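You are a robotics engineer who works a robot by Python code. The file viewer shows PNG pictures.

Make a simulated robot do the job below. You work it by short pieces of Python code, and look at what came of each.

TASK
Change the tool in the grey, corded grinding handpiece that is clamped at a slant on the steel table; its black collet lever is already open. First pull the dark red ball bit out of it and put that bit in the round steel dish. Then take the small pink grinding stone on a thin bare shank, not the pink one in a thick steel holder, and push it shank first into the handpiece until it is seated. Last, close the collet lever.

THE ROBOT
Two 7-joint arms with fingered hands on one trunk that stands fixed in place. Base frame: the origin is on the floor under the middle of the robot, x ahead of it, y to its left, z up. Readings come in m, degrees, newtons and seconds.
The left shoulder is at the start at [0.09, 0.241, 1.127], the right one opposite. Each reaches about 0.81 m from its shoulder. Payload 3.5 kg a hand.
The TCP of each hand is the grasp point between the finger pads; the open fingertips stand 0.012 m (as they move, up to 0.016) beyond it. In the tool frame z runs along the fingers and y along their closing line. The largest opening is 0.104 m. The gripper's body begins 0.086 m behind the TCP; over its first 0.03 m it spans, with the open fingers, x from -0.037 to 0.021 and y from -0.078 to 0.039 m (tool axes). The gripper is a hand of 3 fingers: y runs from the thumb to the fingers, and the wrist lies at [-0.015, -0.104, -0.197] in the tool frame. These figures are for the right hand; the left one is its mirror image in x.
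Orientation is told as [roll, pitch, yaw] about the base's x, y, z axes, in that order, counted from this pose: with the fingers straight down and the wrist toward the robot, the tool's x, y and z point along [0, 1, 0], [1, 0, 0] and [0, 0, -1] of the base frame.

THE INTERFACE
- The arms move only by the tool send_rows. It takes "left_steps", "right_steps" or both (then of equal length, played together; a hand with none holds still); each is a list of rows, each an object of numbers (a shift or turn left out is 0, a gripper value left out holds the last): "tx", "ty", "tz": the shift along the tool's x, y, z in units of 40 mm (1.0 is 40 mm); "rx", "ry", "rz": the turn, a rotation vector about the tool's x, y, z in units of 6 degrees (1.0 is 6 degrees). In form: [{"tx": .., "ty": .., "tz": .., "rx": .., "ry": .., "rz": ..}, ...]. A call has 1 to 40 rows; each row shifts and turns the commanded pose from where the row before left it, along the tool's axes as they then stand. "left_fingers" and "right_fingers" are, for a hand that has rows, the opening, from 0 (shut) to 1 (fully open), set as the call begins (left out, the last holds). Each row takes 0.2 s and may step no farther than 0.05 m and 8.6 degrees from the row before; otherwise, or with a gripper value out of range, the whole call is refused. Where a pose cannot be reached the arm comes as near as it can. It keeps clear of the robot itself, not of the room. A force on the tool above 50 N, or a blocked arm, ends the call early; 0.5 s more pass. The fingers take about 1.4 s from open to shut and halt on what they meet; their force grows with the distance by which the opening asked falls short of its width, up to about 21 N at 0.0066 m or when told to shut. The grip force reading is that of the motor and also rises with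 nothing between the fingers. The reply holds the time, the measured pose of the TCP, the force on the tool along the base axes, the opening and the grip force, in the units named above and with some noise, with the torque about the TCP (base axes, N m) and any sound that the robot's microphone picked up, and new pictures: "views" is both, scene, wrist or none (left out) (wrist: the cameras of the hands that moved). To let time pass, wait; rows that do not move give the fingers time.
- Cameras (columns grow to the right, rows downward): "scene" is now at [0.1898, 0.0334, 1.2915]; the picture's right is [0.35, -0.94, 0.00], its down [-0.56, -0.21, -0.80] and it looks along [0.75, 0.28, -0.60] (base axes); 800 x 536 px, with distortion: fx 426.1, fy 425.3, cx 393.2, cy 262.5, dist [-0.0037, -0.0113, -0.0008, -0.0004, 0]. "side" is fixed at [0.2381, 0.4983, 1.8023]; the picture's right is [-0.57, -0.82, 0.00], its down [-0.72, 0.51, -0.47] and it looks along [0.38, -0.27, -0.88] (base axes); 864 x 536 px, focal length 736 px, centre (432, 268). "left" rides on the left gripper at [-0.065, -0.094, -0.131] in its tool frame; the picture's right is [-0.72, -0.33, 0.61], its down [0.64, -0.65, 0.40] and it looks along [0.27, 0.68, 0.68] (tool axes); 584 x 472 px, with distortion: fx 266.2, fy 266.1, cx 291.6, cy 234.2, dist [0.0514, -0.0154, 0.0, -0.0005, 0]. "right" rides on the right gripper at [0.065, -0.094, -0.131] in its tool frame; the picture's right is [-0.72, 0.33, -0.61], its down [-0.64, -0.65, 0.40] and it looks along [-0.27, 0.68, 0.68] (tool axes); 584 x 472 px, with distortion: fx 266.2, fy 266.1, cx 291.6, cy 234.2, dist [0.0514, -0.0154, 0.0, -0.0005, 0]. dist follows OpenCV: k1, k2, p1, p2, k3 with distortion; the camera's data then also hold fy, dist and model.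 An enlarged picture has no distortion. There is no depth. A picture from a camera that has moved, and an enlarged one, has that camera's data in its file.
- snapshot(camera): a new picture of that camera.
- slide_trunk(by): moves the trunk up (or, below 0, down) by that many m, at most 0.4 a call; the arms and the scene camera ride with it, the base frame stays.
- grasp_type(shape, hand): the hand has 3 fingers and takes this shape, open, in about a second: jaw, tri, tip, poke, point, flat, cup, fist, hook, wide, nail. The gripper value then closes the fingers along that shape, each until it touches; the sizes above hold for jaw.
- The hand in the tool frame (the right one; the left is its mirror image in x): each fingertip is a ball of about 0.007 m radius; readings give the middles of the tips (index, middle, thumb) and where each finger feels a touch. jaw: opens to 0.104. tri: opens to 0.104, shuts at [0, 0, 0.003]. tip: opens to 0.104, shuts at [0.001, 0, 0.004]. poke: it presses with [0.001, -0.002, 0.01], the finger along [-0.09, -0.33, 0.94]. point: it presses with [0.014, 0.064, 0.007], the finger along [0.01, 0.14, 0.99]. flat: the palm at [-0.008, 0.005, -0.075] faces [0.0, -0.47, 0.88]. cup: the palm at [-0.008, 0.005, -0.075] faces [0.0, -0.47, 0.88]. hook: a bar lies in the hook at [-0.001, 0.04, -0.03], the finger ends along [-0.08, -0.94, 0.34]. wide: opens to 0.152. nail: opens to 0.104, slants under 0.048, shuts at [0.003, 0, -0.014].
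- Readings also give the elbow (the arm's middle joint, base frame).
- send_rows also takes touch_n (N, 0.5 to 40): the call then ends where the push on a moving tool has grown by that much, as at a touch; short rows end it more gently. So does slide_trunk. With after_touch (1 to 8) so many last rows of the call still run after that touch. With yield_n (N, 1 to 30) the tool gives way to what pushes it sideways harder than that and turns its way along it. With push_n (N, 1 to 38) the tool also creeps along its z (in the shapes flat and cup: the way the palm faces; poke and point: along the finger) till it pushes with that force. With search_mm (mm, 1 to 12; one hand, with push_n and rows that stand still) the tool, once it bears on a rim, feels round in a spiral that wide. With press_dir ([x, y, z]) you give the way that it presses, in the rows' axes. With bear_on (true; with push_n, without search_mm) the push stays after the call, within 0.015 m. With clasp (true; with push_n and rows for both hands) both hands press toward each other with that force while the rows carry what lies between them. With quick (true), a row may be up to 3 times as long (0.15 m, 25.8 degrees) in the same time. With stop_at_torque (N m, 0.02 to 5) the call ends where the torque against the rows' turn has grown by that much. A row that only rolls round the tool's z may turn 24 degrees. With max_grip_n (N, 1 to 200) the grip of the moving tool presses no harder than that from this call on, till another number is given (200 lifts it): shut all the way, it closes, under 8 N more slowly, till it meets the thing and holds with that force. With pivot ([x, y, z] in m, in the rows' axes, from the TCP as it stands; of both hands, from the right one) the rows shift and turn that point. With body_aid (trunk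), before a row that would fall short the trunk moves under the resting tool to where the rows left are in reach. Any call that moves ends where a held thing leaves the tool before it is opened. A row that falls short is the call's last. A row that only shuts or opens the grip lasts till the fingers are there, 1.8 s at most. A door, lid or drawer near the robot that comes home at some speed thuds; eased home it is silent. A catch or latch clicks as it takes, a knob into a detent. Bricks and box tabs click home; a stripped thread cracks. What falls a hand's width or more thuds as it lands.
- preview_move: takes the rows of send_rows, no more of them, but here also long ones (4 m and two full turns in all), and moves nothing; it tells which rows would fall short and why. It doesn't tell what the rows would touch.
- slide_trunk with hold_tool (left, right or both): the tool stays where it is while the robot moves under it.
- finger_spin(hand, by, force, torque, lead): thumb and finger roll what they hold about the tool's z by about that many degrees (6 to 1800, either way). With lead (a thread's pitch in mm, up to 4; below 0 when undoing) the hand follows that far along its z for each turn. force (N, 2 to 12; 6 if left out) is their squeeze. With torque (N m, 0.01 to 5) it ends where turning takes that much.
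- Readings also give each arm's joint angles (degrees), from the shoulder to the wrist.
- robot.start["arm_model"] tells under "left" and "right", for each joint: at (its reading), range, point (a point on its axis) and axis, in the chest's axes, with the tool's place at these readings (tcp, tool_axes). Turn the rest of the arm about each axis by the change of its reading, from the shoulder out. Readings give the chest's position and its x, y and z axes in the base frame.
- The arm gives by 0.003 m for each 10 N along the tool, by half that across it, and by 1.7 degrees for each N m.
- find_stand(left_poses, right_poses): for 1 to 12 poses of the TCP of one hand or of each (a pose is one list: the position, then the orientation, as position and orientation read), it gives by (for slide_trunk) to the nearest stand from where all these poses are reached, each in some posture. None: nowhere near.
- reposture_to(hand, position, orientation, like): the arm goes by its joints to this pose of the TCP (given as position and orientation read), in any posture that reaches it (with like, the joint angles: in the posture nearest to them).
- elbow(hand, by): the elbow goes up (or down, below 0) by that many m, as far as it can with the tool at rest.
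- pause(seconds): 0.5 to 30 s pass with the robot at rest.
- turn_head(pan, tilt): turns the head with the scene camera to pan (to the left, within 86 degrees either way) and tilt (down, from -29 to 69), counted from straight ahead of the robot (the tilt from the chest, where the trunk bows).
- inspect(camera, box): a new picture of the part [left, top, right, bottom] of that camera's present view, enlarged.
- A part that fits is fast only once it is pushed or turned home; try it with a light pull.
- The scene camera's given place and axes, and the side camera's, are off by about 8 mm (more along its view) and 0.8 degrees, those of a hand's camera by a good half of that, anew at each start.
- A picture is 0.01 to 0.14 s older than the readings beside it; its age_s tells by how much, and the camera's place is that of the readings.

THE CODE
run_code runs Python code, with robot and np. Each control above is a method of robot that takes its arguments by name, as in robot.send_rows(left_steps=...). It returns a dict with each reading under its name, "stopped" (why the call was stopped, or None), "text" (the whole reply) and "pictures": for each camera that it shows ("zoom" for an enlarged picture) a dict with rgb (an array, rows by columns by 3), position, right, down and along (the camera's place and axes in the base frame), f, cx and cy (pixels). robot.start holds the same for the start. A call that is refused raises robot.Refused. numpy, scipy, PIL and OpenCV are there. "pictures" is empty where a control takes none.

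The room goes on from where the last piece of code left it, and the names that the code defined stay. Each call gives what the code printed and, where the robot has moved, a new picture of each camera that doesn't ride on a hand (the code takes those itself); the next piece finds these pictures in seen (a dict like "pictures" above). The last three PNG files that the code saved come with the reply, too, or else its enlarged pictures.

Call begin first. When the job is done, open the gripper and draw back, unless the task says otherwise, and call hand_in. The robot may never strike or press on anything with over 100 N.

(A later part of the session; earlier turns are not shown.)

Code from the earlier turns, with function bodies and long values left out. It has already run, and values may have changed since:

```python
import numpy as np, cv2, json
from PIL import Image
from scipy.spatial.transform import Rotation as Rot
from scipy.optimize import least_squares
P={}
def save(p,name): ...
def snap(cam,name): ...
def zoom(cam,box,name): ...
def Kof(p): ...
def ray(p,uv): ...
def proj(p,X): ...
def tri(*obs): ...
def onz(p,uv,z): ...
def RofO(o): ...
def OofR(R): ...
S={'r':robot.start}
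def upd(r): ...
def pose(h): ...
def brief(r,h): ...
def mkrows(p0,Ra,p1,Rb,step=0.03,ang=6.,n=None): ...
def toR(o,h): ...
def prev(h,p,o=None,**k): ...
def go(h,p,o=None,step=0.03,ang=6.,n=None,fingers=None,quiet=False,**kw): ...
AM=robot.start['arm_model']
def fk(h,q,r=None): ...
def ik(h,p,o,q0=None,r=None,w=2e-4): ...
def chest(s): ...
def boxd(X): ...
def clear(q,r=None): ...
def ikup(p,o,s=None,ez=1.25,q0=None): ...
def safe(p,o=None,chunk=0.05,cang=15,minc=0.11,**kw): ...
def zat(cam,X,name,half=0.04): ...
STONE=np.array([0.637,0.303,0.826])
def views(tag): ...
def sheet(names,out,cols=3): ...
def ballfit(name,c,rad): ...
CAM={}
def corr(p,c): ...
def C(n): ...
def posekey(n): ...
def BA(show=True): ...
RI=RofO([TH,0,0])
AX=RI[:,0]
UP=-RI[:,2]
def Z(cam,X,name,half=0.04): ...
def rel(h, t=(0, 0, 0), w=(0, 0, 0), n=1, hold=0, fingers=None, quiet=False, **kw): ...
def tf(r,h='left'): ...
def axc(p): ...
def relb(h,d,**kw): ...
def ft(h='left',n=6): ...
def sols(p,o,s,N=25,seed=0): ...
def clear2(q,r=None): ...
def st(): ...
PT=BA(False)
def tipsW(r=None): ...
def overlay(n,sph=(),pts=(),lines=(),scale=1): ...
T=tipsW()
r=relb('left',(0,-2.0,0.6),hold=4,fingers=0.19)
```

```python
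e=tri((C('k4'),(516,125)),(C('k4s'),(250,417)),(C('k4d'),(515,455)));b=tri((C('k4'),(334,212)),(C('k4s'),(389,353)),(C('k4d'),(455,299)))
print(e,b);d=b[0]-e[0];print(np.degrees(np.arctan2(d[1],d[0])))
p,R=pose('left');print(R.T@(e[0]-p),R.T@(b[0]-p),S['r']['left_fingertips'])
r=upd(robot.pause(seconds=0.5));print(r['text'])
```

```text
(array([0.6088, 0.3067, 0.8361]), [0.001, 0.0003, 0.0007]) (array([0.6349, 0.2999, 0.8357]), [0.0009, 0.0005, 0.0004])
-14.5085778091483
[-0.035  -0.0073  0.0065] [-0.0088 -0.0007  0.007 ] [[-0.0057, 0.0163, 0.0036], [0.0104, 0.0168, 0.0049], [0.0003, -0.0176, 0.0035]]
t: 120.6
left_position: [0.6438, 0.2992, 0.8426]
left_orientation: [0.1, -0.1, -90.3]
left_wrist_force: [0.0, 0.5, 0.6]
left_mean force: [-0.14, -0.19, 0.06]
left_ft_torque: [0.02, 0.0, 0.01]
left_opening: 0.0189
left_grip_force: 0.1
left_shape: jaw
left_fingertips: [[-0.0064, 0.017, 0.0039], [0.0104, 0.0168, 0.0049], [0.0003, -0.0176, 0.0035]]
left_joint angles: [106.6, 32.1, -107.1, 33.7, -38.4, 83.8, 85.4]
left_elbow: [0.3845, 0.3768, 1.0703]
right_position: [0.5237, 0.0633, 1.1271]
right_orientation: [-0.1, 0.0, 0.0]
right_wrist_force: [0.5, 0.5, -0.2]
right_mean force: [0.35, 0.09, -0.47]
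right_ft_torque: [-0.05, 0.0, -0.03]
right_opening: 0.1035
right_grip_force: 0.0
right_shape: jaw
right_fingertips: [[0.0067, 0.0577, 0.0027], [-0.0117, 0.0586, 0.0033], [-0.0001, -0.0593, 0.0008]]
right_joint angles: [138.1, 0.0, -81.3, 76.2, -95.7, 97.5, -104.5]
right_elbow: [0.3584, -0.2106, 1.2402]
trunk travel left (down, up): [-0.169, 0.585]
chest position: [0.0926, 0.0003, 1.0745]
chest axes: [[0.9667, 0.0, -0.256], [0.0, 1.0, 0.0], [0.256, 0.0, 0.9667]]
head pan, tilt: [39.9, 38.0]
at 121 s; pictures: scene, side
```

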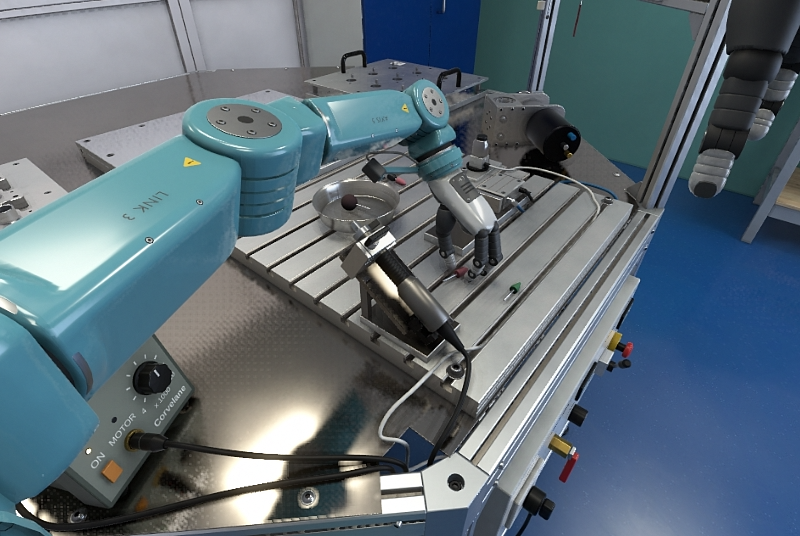

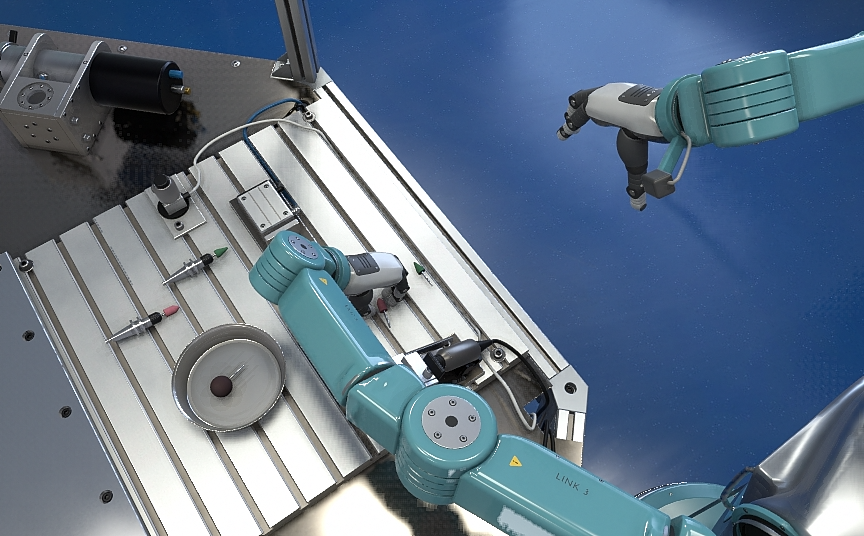

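```python
r=rel('left',hold=6,fingers=0,max_grip_n=6);print(r['left_mean force'],r.get('left_touch'),r['left_fingertips'])
Z('left',STONE+[0.005,0,0.012],'k5',0.03);Z('scene',STONE+[0.005,0,0.012],'k5s',0.04);Z('side',STONE+[0.005,0,0.012],'k5d',0.04)
for n in ['k5','k5s','k5d']:save(P[n],n)
```

```text
left t 122.8 stop None p [0.6438, 0.2992, 0.8425] o [0.1, -0.1, -90.3] F [-0.5, -0.2, -0.3] T [-0.03, 0.0, -0.01] open 0.0057 grip 5.8
[-0.12, 0.12, 0.61] [[-0.0057, 0.0041, 0.0049], [0.0095, 0.003, 0.005], [-0.0006, -0.0072, 0.0054]] [[-0.0058, 0.0092, 0.0046], [0.011, 0.0083, 0.0039], [-0.0003, -0.0119, 0.0032]]
at 123 s; pictures: scene, side, k5.png, k5s.png, k5d.png
```

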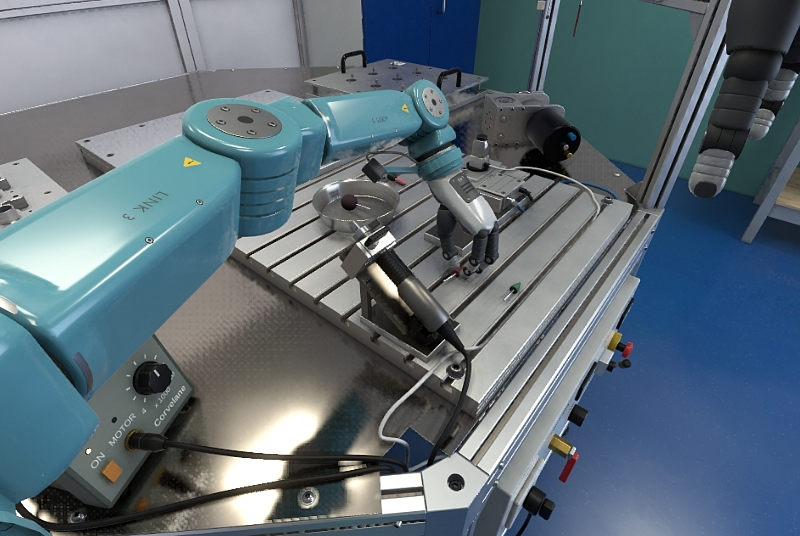

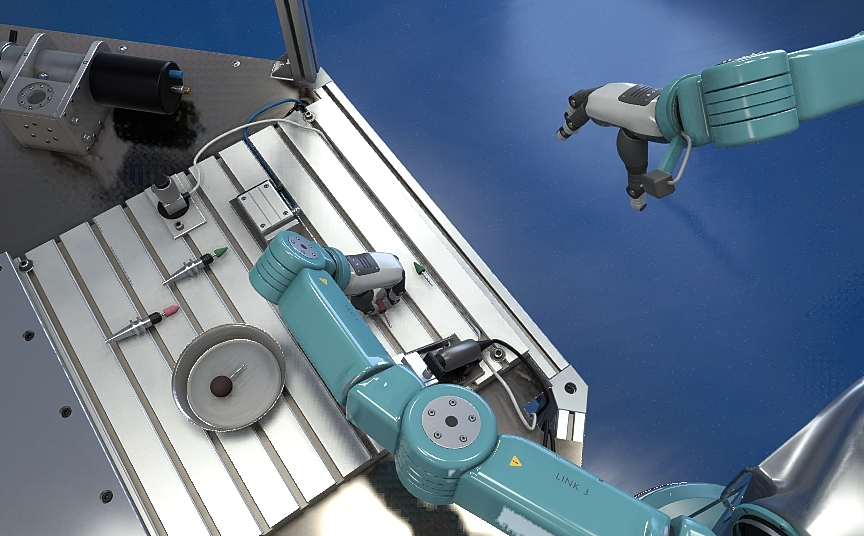

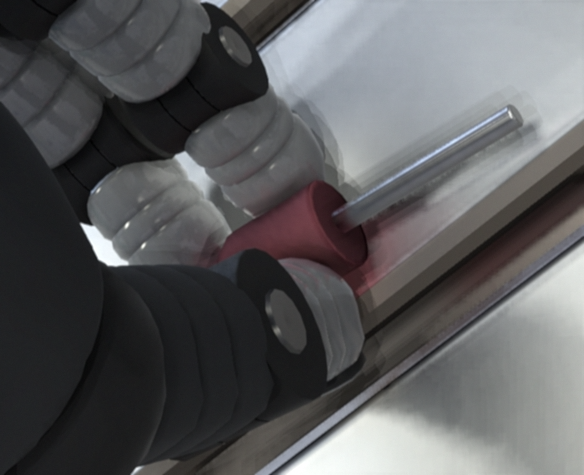

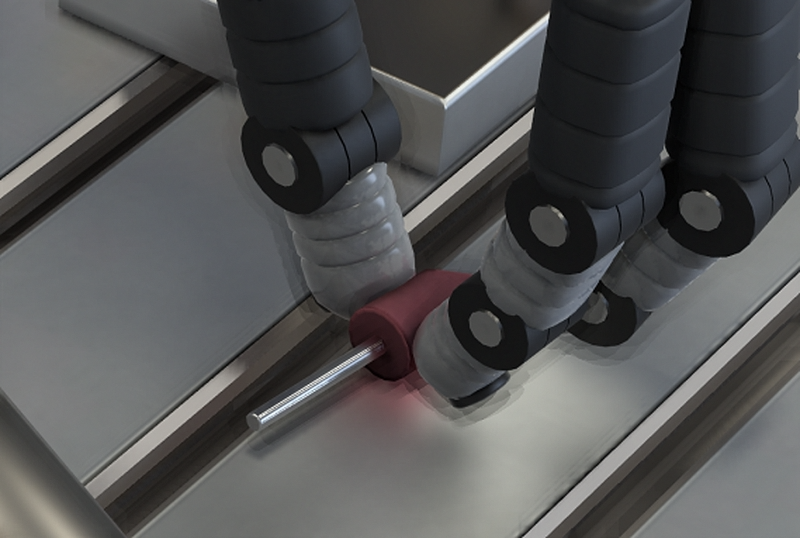

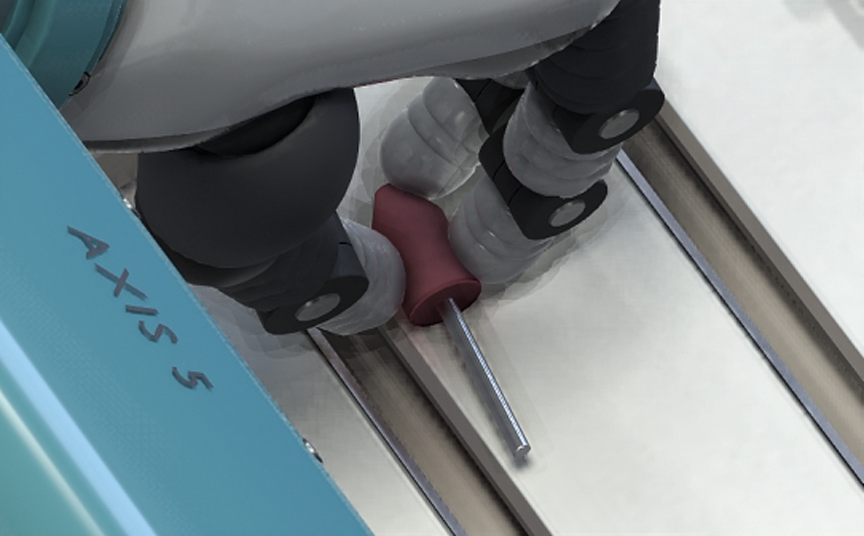

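```python
r=rel('left',hold=5,fingers=0,max_grip_n=13);print(r['left_mean force'],r.get('left_touch'),r['left_fingertips'])
r=relb('left',(0,0,10),n=4,hold=3);print(r['left_mean force'],r.get('left_touch'),r['left_fingertips'])
X=STONE+[-0.002,0,0.02]
Z('left',X,'k6',0.03);Z('scene',X,'k6s',0.04);Z('side',X,'k6d',0.04)
for n in ['k6','k6s','k6d']:save(P[n],n)
POSE={'k6':pose('left')}
```

```text
left t 124.0 stop None p [0.6437, 0.2991, 0.8427] o [0.1, -0.1, -90.3] F [-0.6, 0.0, 0.0] T [0.0, 0.01, 0.02] open 0.0051 grip 13.1
[-0.22, 0.07, 0.23] [[-0.0047, 0.0035, 0.005], [0.0087, 0.0029, 0.005], [0.0005, -0.0066, 0.0036]] [[-0.0058, 0.0085, 0.0041], [0.011, 0.0083, 0.0039], [0.0001, -0.0107, 0.0033]]
left t 125.5 stop None p [0.6438, 0.299, 0.8519] o [0.1, -0.1, -90.3] F [-0.3, -0.3, 0.4] T [0.02, 0.0, 0.0] open 0.0051 grip 13.0
[-0.35, 0.31, -0.05] [[-0.0053, 0.0043, 0.0051], [0.0085, 0.0031, 0.0051], [-0.0003, -0.0062, 0.0045]] [[-0.0058, 0.0085, 0.0041], [0.011, 0.0083, 0.0039], [0.0001, -0.0107, 0.0033]]
at 126 s; pictures: scene, side, k6.png, k6s.png, k6d.png
```

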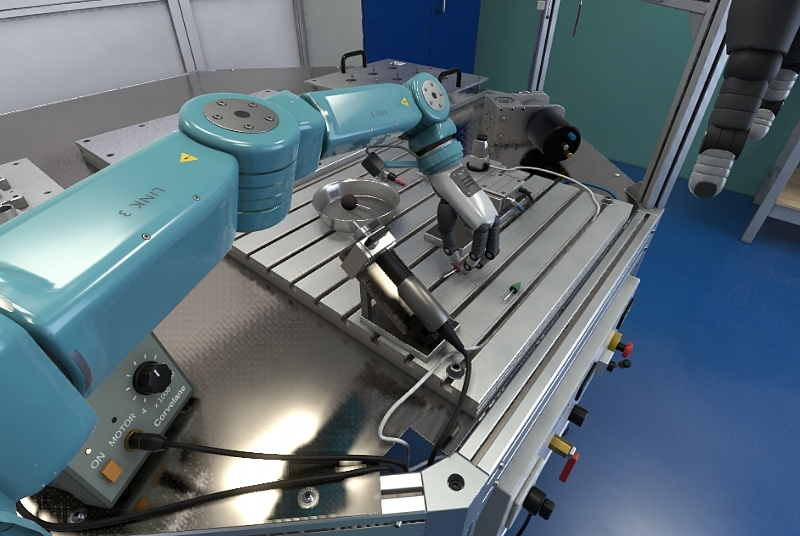

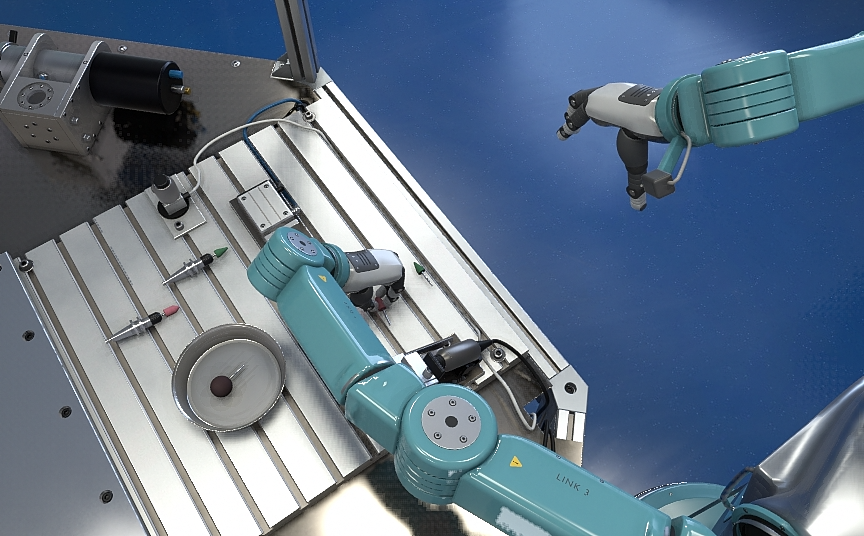

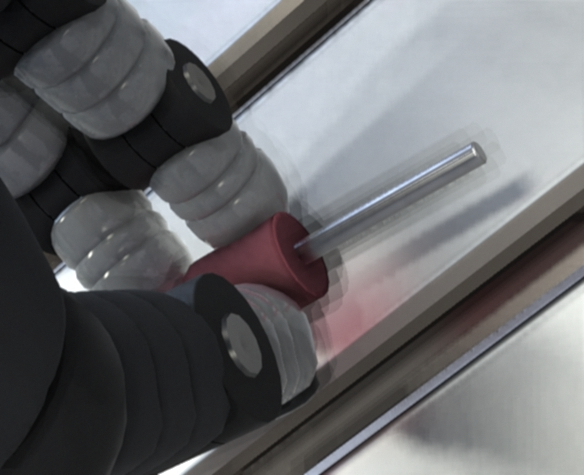

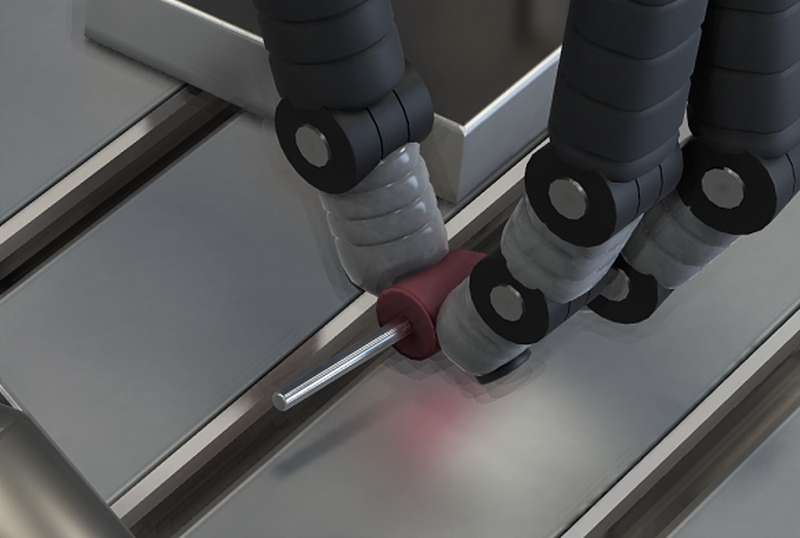

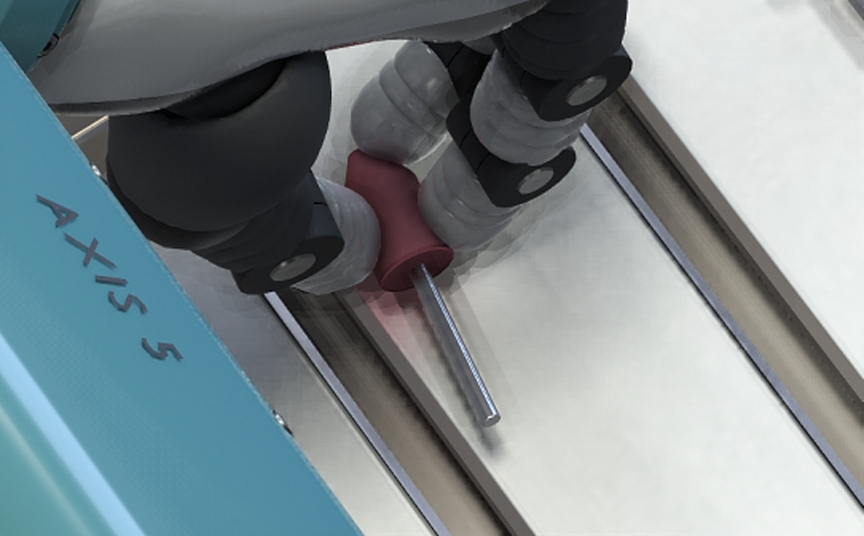

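```python
e=tri((C('k6'),(478,154)),(C('k6s'),(279,403)),(C('k6d'),(492,420)));b=tri((C('k6'),(300,252)),(C('k6s'),(406,328)),(C('k6d'),(419,270)))
p,R=POSE['k6'];eT=R.T@(e[0]-p);bT=R.T@(b[0]-p);print(e,b);print(eT,bT,(bT-eT)/np.linalg.norm(bT-eT),np.linalg.norm(bT-eT))
safe([0.640,0.300,0.90],[0,0,-90],minc=0.095)
r=upd(robot.slide_trunk(by=0.03));brief(r,'left');st()
safe([0.615,0.305,0.97],[0,0,-88],minc=0.095)
r=upd(robot.slide_trunk(by=0.05));brief(r,'left');st()
```

```text
(array([0.6085, 0.3059, 0.8436]), [0.0003, 0.0003, 0.0]) (array([0.6349, 0.3014, 0.8441]), [0.0005, 0.0004, 0.0002])
[-0.0354 -0.0068  0.0082] [-0.009  -0.0024  0.0078] [ 0.9863  0.1643 -0.0138] 0.026768350187319347
left t 126.6 stop None p [0.6396, 0.3005, 0.9003] o [0.1, 0.0, -90.3] F [0.5, -0.6, 0.1] T [0.01, -0.01, 0.02] open 0.0031 grip 13.0
  q [113.0, 33.7, -106.7, 36.8, -39.3, 87.6, 90.2] elbow [0.3793, 0.3842, 1.0992] clear 0.101 0.143 chest [0.0927, 0.0003, 1.0745]
left t 127.6 stop None p [0.6395, 0.2998, 0.9287] o [0.0, -0.1, -90.3] F [0.5, 0.7, 0.9] T [0.02, 0.03, -0.02] open 0.0032 grip 12.9
  q [105.8, 27.9, -90.1, 24.0, -53.0, 94.8, 88.2] elbow [0.38, 0.3568, 1.1139] clear 0.115 0.151 chest [0.0806, -0.0006, 1.1047]
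left t 128.7 stop None p [0.6163, 0.3055, 0.9727] o [0.0, 0.3, -87.5] F [-0.6, 0.7, 0.0] T [0.0, 0.03, -0.01] open 0.0055 grip 13.1
  q [110.5, 39.5, -89.8, 45.5, -53.1, 91.2, 101.3] elbow [0.3507, 0.41, 1.1343] clear 0.102 0.196 chest [0.0802, -0.0007, 1.1048]
left t 129.9 stop None p [0.6161, 0.3045, 1.0201] o [0.1, 0.3, -87.8] F [0.2, -0.7, -0.7] T [-0.02, 0.02, -0.01] open 0.0022 grip 13.3
  q [102.8, 32.2, -76.0, 32.4, -65.0, 97.1, 97.6] elbow [0.3499, 0.3781, 1.1736] clear 0.138 0.221 chest [0.0622, -0.0, 1.1565]
at 130 s; pictures: scene, side
```

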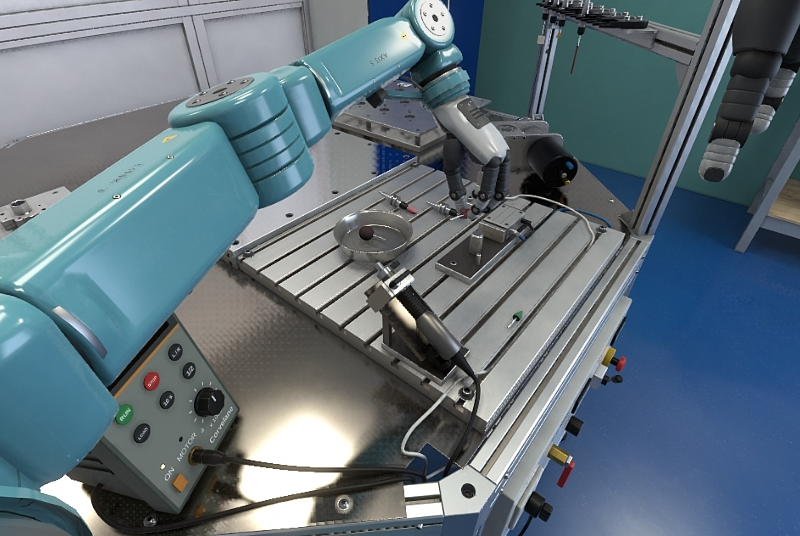

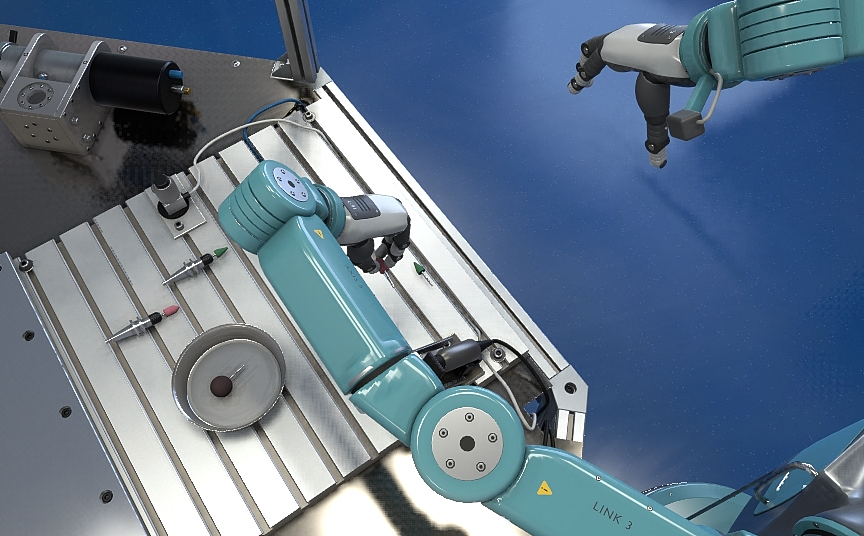

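```python
def toolproj(n,XT,ps=None):
    p,R=ps or pose('left');return proj(C(n),p+np.atleast_2d(XT)@R.T)
HB=[270,215,390,312]
def handzoom(name,box=HB):
    zoom('left',box,name);CAM[name]='left';POSE[name]=pose('left');return P[name]
handzoom('m1');p,R=pose('left')
print(toolproj('k6',[eT,bT],POSE['k6']))
overlay('m1',pts=[p+R@eT,p+R@bT])
NOSE=PT['nose']
cR=np.array([0.065,-0.094,-0.131]);Rc_R=RofO(robot.start['right_orientation']).T@np.stack([P['right0'][k] for k in ['right','down','along']],1)
rr=chest(0.06)
def camR(q):
    a,b,c=fk('right',q,rr);return a,b,a+b@cR,b@Rc_R,c
handpts=np.array([[0,0.06,0.005],[0,-0.06,0.005],[0,0,0],[0,0.06,-0.06],[0,-0.05,-0.08],[0,0,-0.1],cR,[-0.015,-0.104,-0.197]])
LH=np.array([NOSE+0.04*AX+RI@np.array(v) for v in [[0,0.04,-0.04],[0,0.04,-0.09],[0,0,-0.13],[0.015,-0.104,-0.197],[-0.08,-0.08,-0.131],[0,-0.05,-0.16]]]+[NOSE-t*AX+0.03*UP for t in np.linspace(0,0.2,6)])
def cost(q,show=False):
    a,b,cp,cr,c=camR(q);v=cr.T@(NOSE-cp);u=v[:2]/max(v[2],0.02);d=np.linalg.norm(v)
    w=RI.T@(cp-NOSE);ang=np.degrees(np.arctan2(w[1],-w[2]))
    H=handpts@b.T+a;dm=np.linalg.norm(H[:,None]-LH[None],axis=2).min();zmin=H[:,2].min()
    if show: print(q.round(0),'tcp',a.round(3),OofR(b).round(0),'cam',cp.round(3),'u',u.round(2),'d',round(d,3),'ang',round(ang),'axial',round(w[0],3),'dm',round(dm,3),'zmin',round(zmin,3),'elbow',c[3].round(2))
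    return np.r_[(ang-45)/40,(d-0.2)*3,3*max(0,abs(u[0]+0.35)-0.3),3*max(0,abs(u[1]+0.3)-0.25),40*max(0,0.12-dm),40*max(0,0.92-zmin),10*max(0,-w[0]-0.6*np.hypot(w[1],w[2]))]
rg=np.array(AM['right']['range']);rng=np.random.default_rng(1)
for i in range(6):
    q0=np.clip(np.array(S['r']['right_joint angles'])+(rng.normal(0,25,7) if i else 0),rg[:,0]+6,rg[:,1]-6)
    x=least_squares(cost,q0,bounds=(rg[:,0]+5,rg[:,1]-5),max_nfev=80);print(round(x.cost,3),end=' ');cost(x.x,True)
```

```text
[[480.6166 154.2244]
 [304.1569 252.7841]]
0.269 [ 85.  -1. -76.  48. -48.  81. -58.] tcp [0.476 0.163 1.042] [-104.   67. -172.] cam [0.615 0.07  1.091] u [-0.65 -0.05] d 0.35 ang 22 axial -0.186 dm 0.119 zmin 0.981 elbow [ 0.37 -0.21  1.13]
0.294 [ 80.  -1. -73.  46. -46.  82. -83.] tcp [0.462 0.155 1.044] [-164.   73.  140.] cam [0.606 0.069 1.092] u [-0.56 -0.32] d 0.348 ang 20 axial -0.186 dm 0.118 zmin 0.969 elbow [ 0.36 -0.21  1.1 ]
0.299 [ 86.   3. -82.  53. -39.  74. -67.] tcp [0.476 0.161 1.048] [-125.   71.  169.] cam [0.611 0.062 1.096] u [-0.56 -0.14] d 0.358 ang 21 axial -0.19 dm 0.119 zmin 0.98 elbow [ 0.37 -0.23  1.13]
0.296 [ 81.   1. -72.  50. -48.  78. -71.] tcp [0.481 0.156 1.052] [-142.   72.  154.] cam [0.617 0.057 1.096] u [-0.5 -0.2] d 0.364 ang 22 axial -0.194 dm 0.119 zmin 0.98 elbow [ 0.36 -0.22  1.11]
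0.2 [  99.  -18. -130.   36. -159.   96.  -63.] tcp [ 0.722 -0.088  1.11 ] [ 16. -67. -57.] cam [0.652 0.068 1.079] u [-0.65 -0.55] d 0.36 ang 29 axial -0.193 dm 0.255 zmin 1.052 elbow [ 0.35 -0.13  1.17]
0.232 [ 78. -10. -51.  35. -69.  95. -68.] tcp [0.475 0.162 1.045] [-124.   68.  175.] cam [0.622 0.078 1.085] u [-0.64 -0.19] d 0.343 ang 24 axial -0.182 dm 0.12 zmin 0.977 elbow [ 0.35 -0.17  1.1 ]
at 130 s; pictures: m1.png, m1_o.png
```

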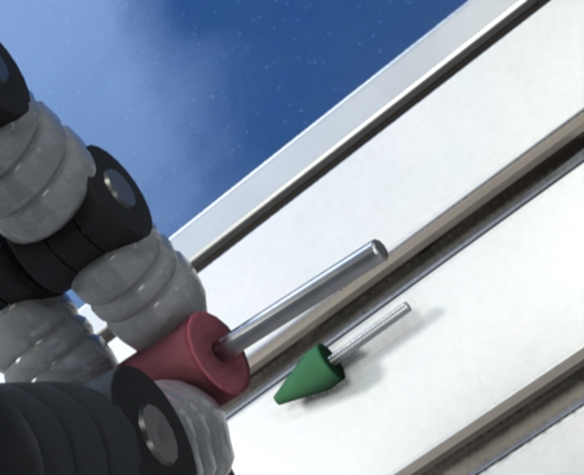

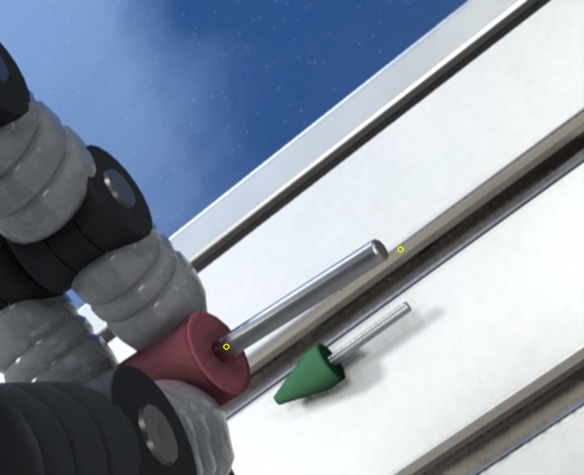

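```python
for i in range(4):
    r=upd(robot.pause(seconds=0.5));print(r['left_opening'],r['left_grip_force'],r['left_fingertips'],r.get('left_touch'))
handzoom('m2');p,R=pose('left');X=p+R@bT
Z('scene',X,'m2s',0.04);Z('side',X,'m2d',0.04)
for n in ['m2','m2s','m2d']:save(P[n],n)
```

```text
0.0022 12.8 [[-0.006, 0.009, 0.0044], [0.011, 0.0083, 0.005], [0.0004, -0.0105, 0.0034]] [[-0.0063, 0.0042, 0.0054], [0.0083, 0.0037, 0.0071], [-0.001, -0.0063, 0.0053]]
0.0022 12.8 [[-0.006, 0.009, 0.0044], [0.011, 0.0083, 0.005], [0.0004, -0.0105, 0.0034]] [[-0.0057, 0.004, 0.0052], [0.0085, 0.004, 0.0066], [-0.0011, -0.0064, 0.005]]
0.0022 13.1 [[-0.006, 0.009, 0.0044], [0.011, 0.0083, 0.005], [0.0004, -0.0105, 0.0034]] [[-0.0064, 0.0039, 0.0047], [0.0083, 0.0044, 0.0071], [-0.0006, -0.0063, 0.0059]]
0.0021 13.0 [[-0.0069, 0.0085, 0.0043], [0.0113, 0.0082, 0.0037], [0.0004, -0.0105, 0.0034]] [[-0.0063, 0.0041, 0.0053], [0.0091, 0.0041, 0.0063], [-0.0022, -0.0061, 0.0055]]
at 132 s; pictures: scene, side, m2.png, m2s.png, m2d.png
```

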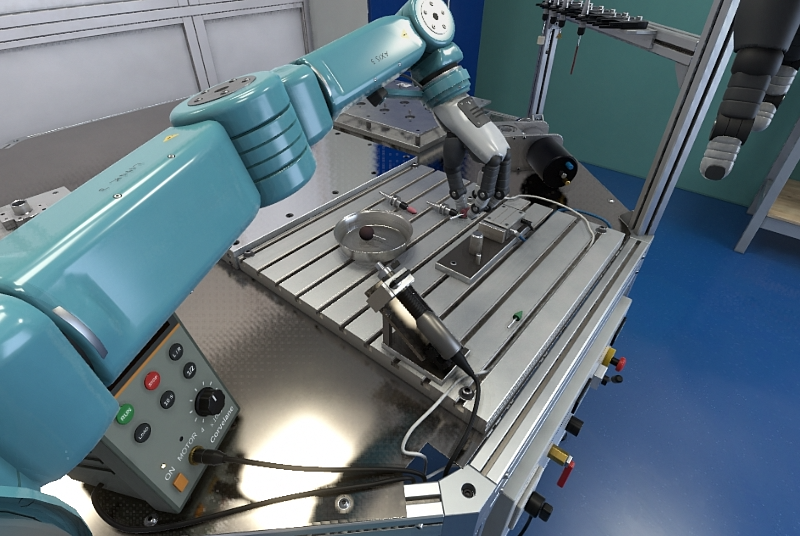

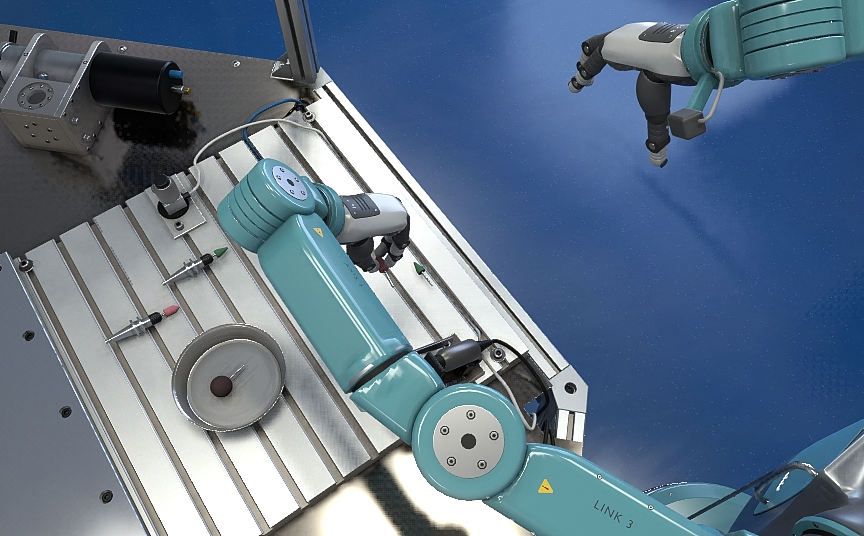

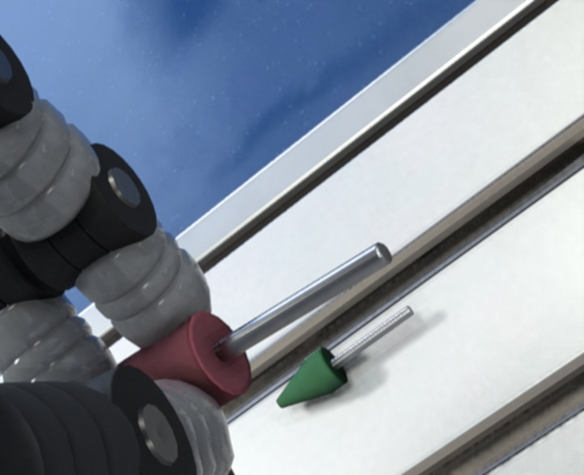

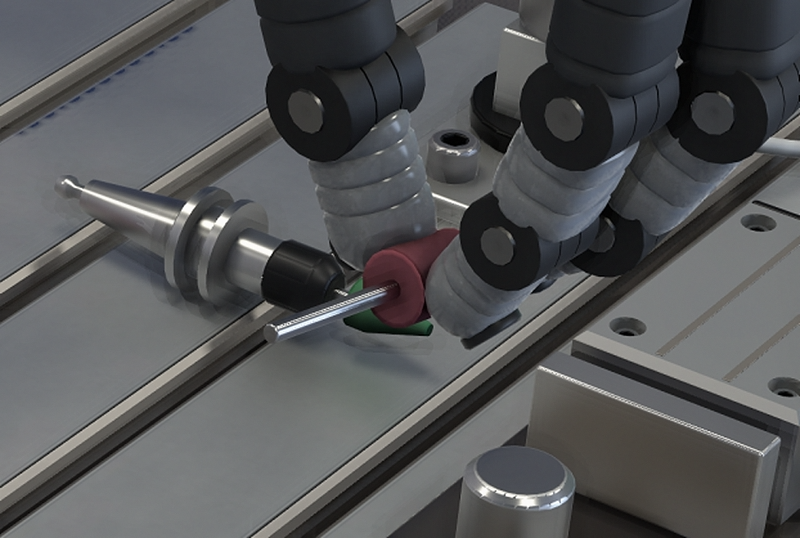

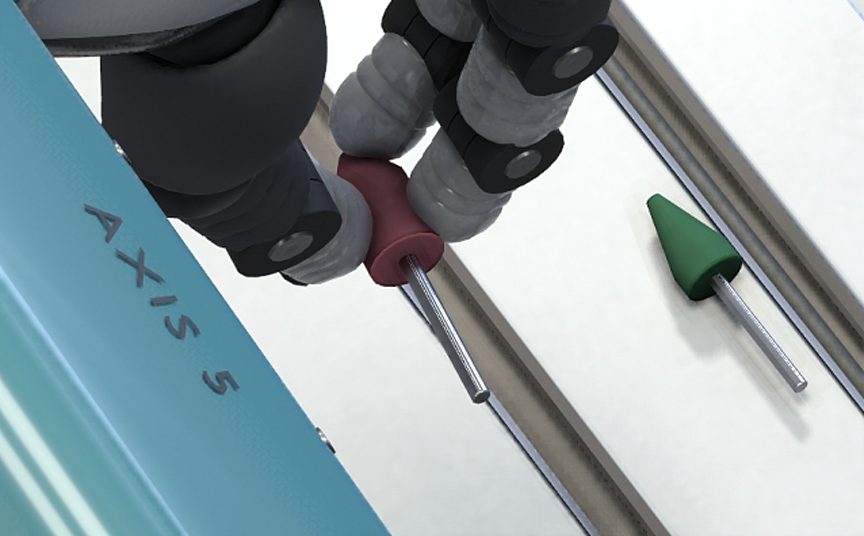

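```python
e=tri((C('m2'),(383,254)),(C('m2s'),(270,333)),(C('m2d'),(481,396)));b=tri((C('m2'),(223,351)),(C('m2s'),(392,292)),(C('m2d'),(409,261)))
p,R=POSE['m2'];eT2=R.T@(e[0]-p);bT2=R.T@(b[0]-p);print(e,b);print(eT2,bT2,(bT2-eT2)/np.linalg.norm(bT2-eT2),np.linalg.norm(bT2-eT2))
print(eT,bT)
```

```text
(array([0.58  , 0.3116, 1.0185]), [0.0004, 0.0003, 0.0005]) (array([0.606 , 0.3072, 1.0152]), [0.0003, 0.0003, 0.0004])
[-0.0345 -0.0088  0.003 ] [-0.0087 -0.0034  0.0063] [0.9708 0.204  0.1261] 0.026618838148664996
[-0.0354 -0.0068  0.0082] [-0.009  -0.0024  0.0078]
at 132 s; pictures: none, as the robot has not moved
```

```python
def alignR(dT,phi=0):
    dT=dT/np.linalg.norm(dT);v=np.cross(dT,[1,0,0]);a=np.arcsin(np.linalg.norm(v))
    return RI@Rot.from_euler('x',phi,degrees=True).as_matrix()@Rot.from_rotvec(v/np.linalg.norm(v)*a).as_matrix()
Rin=alignR(bT2-eT2);print(OofR(Rin),Rin@(bT2-eT2)/np.linalg.norm(bT2-eT2))
r=upd(robot.slide_trunk(by=0.035));brief(r,'left');st()
safe([0.57,0.40,1.06],[10,0,-45])
handzoom('m3')
pst=NOSE+0.045*AX-Rin@eT2;print(pst)
print(ikup(pst,Rin),ik('left',pst,Rin))
prev('left',pst,Rin)
```

```text
[39.04   -6.8952  9.5954] [-0.      0.8453  0.5344]
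left t 133.0 stop None p [0.6143, 0.3046, 1.0526] o [0.0, 0.3, -87.8] F [0.8, -0.2, -0.4] T [0.03, -0.04, 0.01] open 0.0021 grip 12.7
  q [103.1, 24.1, -74.0, 16.0, -69.0, 101.1, 90.1] elbow [0.3569, 0.3343, 1.2154] clear 0.172 0.25 chest [0.0526, 0.0009, 1.1876]
left t 136.5 stop None p [0.568, 0.3996, 1.058] o [10.0, 0.1, -45.3] F [0.7, 0.4, -0.4] T [0.02, -0.03, 0.01] open 0.0021 grip 12.6
  q [89.8, 66.1, -64.5, 83.7, -85.1, 70.7, 147.3] elbow [0.2202, 0.505, 1.1781] clear 0.126 0.26 chest [0.0512, 0.0003, 1.1882]
[0.5051 0.4372 1.0069]
(array([  34.,   40.,    3.,  120., -162.,  102.,  170.]), 0.0627, array([0.196, 0.438, 0.992]), 0.0) (array([  34.2,   40.5,    2.2,  120.1, -163. ,  102.7,  171. ]), 0.0594, array([0.197, 0.438, 0.993]))
left hand would fall short: row 9, 10, 11 (row 9: joint 5, 7 at its end (1 is at the shoulder); short by 0.008 m and 6.0 degrees; another posture of the arm reaches the last pose; with body_aid the robot looks for a place from which the rows are in reach)
left fingertips at the last pose, as now bent (base frame): [[0.516, 0.435, 1.002], [0.51, 0.449, 1.013], [0.496, 0.436, 1.004]]
at 136 s; pictures: scene, side, m3.png
```

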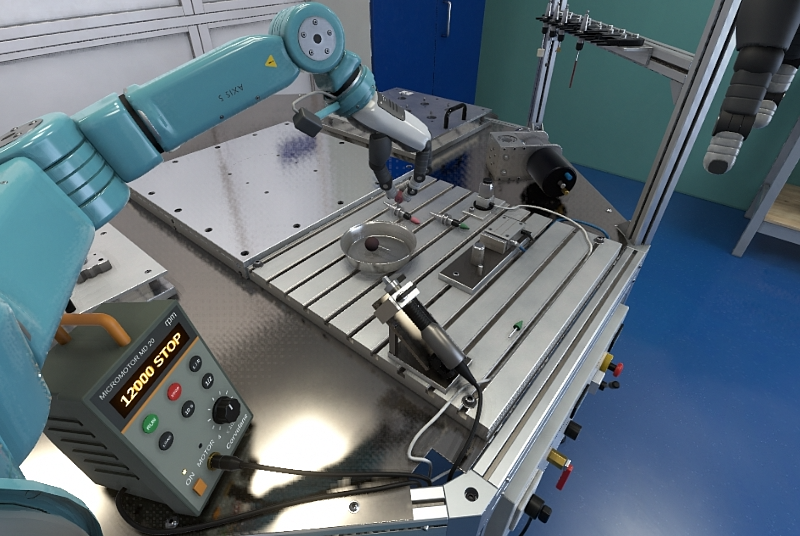

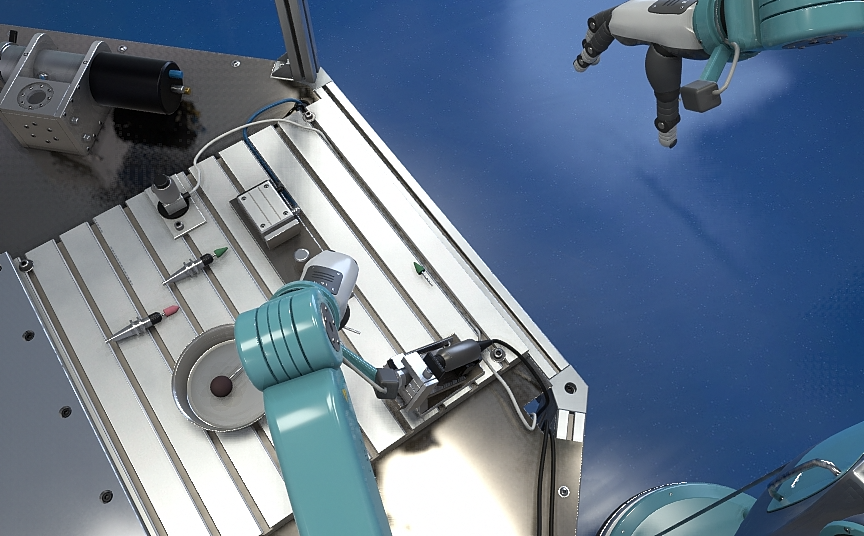

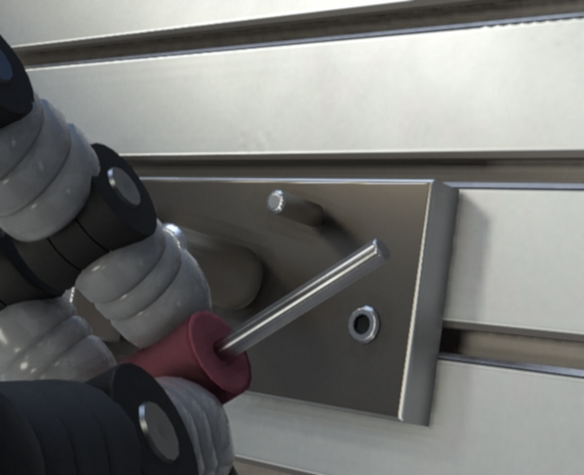

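```python
r=upd(robot.slide_trunk(by=0.11));brief(r,'left');st()
tp=[0.52,0.45,1.17];to=[25,-4,0]
q0=np.array(S['r']['left_joint angles'])
for like in [[-30,118,32,110,60,-60,50],[110,65,-110,105,60,-60,45]]:
    q1,e,el=ik('left',tp,to,q0=like,w=1e-3);print(q1,e,el)
    for t in np.linspace(0,1,7):
        q=q0+(q1-q0)*t;a,b,c=fk('left',q);print('  ',a.round(3),c[3].round(3),clear(q),clear2(q))
```

```text
left t 138.3 stop None p [0.569, 0.3991, 1.1682] o [10.0, -0.1, -45.0] F [0.3, 0.0, 0.5] T [0.01, -0.01, 0.01] open 0.0021 grip 12.5
  q [77.9, 57.9, -50.4, 75.4, -92.8, 76.5, 144.1] elbow [0.2214, 0.4823, 1.2659] clear 0.216 0.36 chest [0.0238, 0.0004, 1.2985]
[-32.4 118.7  30.8 107.8  61.3 -57.1  44.5] 0.0 [0.157 0.498 1.41 ]
   [0.569 0.4   1.169] [0.221 0.485 1.266] 0.216 0.36
   [0.571 0.4   1.196] [0.163 0.514 1.244] 0.194 0.357
   [0.57  0.449 1.265] [0.109 0.534 1.255] 0.205 0.391
   [0.568 0.51  1.325] [0.075 0.542 1.293] 0.243 0.431
   [0.573 0.543 1.337] [0.072 0.539 1.344] 0.278 0.445
   [0.572 0.522 1.279] [0.102 0.524 1.388] 0.291 0.412
   [0.52  0.45  1.171] [0.157 0.498 1.41 ] 0.293 0.34
[ 117.9   71.3 -109.4  107.8   54.7  -71.1   34.8] 0.0 [0.159 0.518 1.338]
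   [0.569 0.4   1.169] [0.221 0.485 1.266] 0.216 0.36
   [0.606 0.309 1.251] [0.216 0.49  1.284] 0.234 0.38
   [0.624 0.268 1.34 ] [0.208 0.496 1.3  ] 0.247 0.402
   [0.644 0.29  1.392] [0.198 0.501 1.313] 0.255 0.406
   [0.657 0.354 1.37 ] [0.186 0.507 1.324] 0.261 0.4
   [0.625 0.418 1.278] [0.173 0.513 1.333] 0.266 0.375
   [0.52 0.45 1.17] [0.159 0.518 1.338] 0.269 0.34
at 138 s; pictures: scene, side
```

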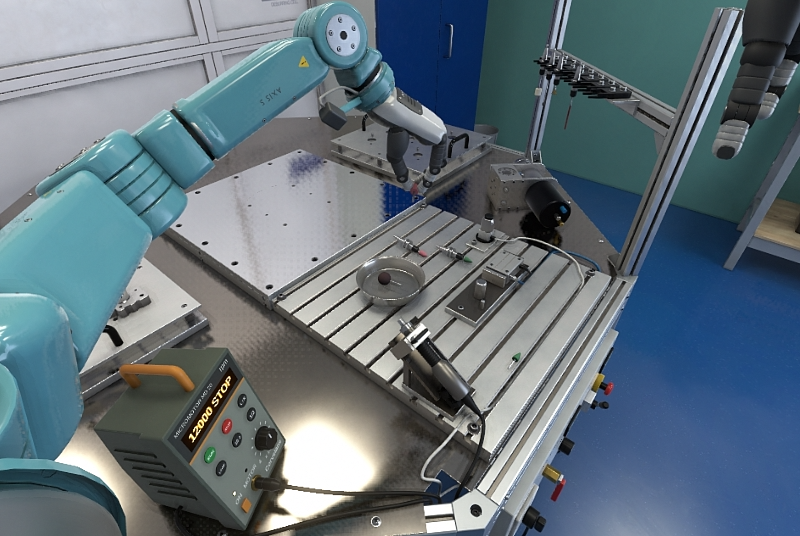

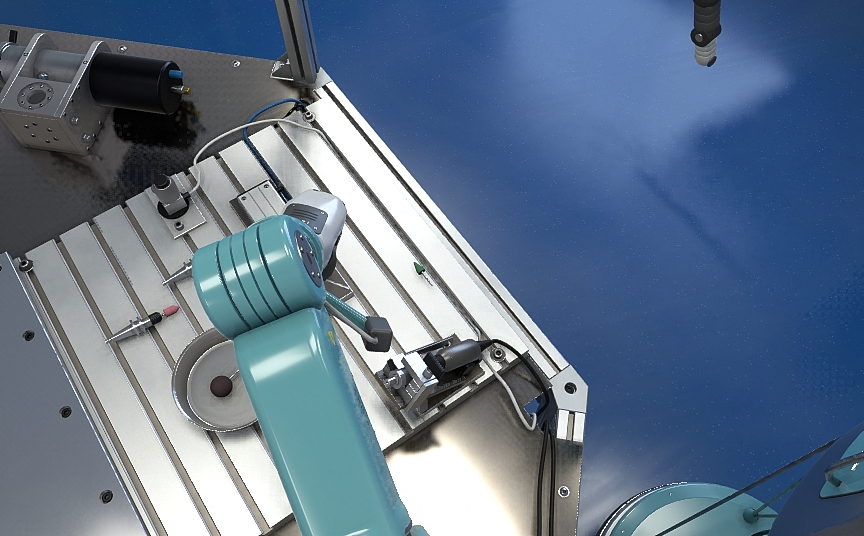

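```python
q1,e,el=ik('left',tp,to,q0=[-30,118,32,110,60,-60,50],w=1e-3)
try:
    r=upd(robot.reposture_to(hand='left',position=tp,orientation=to,like=[float(x) for x in q1]));brief(r,'left');st();print(r.get('left_touch'),r.get('heard'))
except robot.Refused as ex: print('refused',ex)
handzoom('m4')
```

```text
refused it found no way there; nothing moved
at 138 s; pictures: scene, side, m4.png
```

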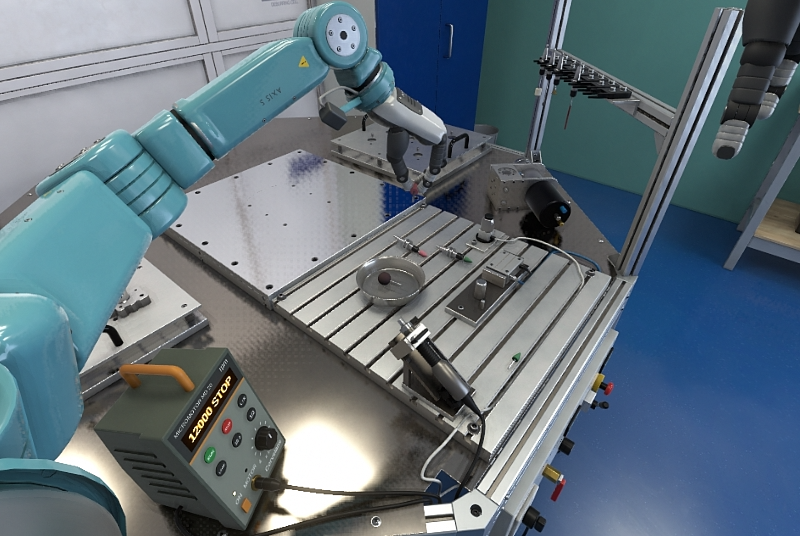

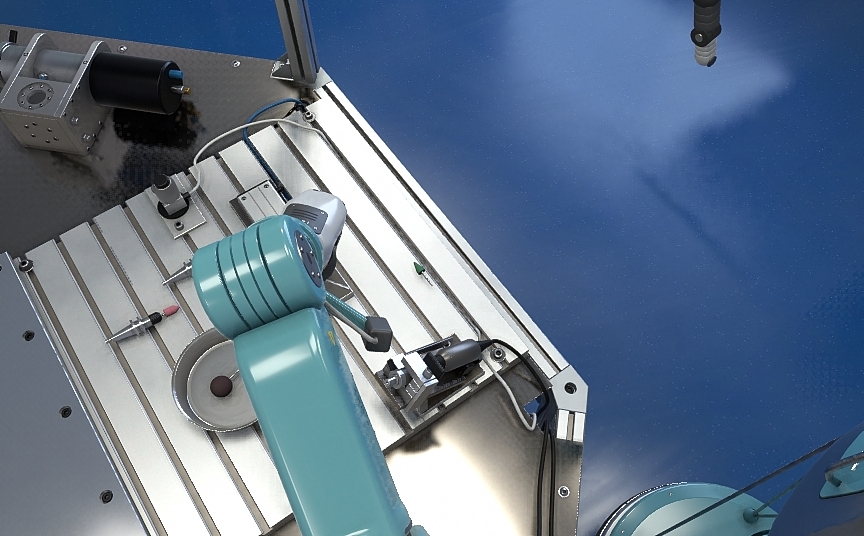

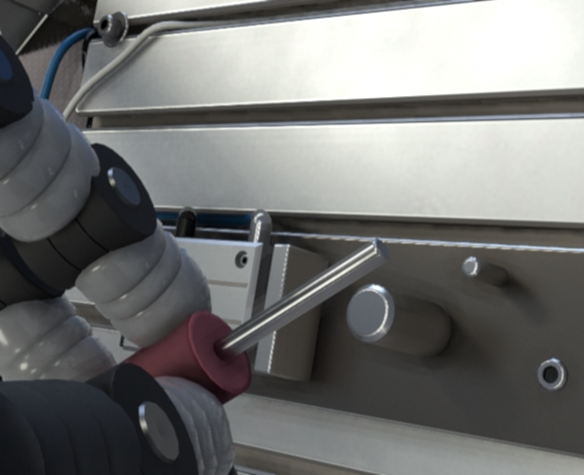

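```python
q0=np.array(S['r']['left_joint angles'])
def toq(h,q):
    a,b,c=fk(h,q)
    r=upd(robot.reposture_to(hand=h,position=[float(x) for x in a],orientation=[float(x) for x in OofR(b)],like=[float(x) for x in q]));brief(r,h)
    return r
for t in [0.35,0.72,1.0]:
    q=q0+(q1-q0)*t;print(q.round(0))
    try:
        r=toq('left',q);st();print(r.get('left_touch'),r.get('heard'))
        if r['stopped']:break
    except robot.Refused as ex: print('refused',ex);break
handzoom('m4')
```

```text
[ 39.  79. -22.  87. -39.  30. 109.]
left t 140.2 stop None p [0.5691, 0.4568, 1.2723] o [19.0, -49.3, -41.5] F [-0.6, -0.6, 0.4] T [0.01, -0.01, -0.05] open 0.0021 grip 13.0
  q [38.8, 78.8, -20.9, 86.5, -40.1, 30.2, 110.2] elbow [0.1039, 0.5342, 1.2525] clear 0.206 0.395 chest [0.0249, -0.0008, 1.298]
[[-0.0046, 0.0036, 0.0063], [0.0082, 0.0037, 0.0114], [-0.0021, -0.0054, 0.0045]] None
[ -2. 102.   8.  99.  18. -20.  72.]
refused it found no way there; nothing moved
at 140 s; pictures: scene, side, m4.png
```

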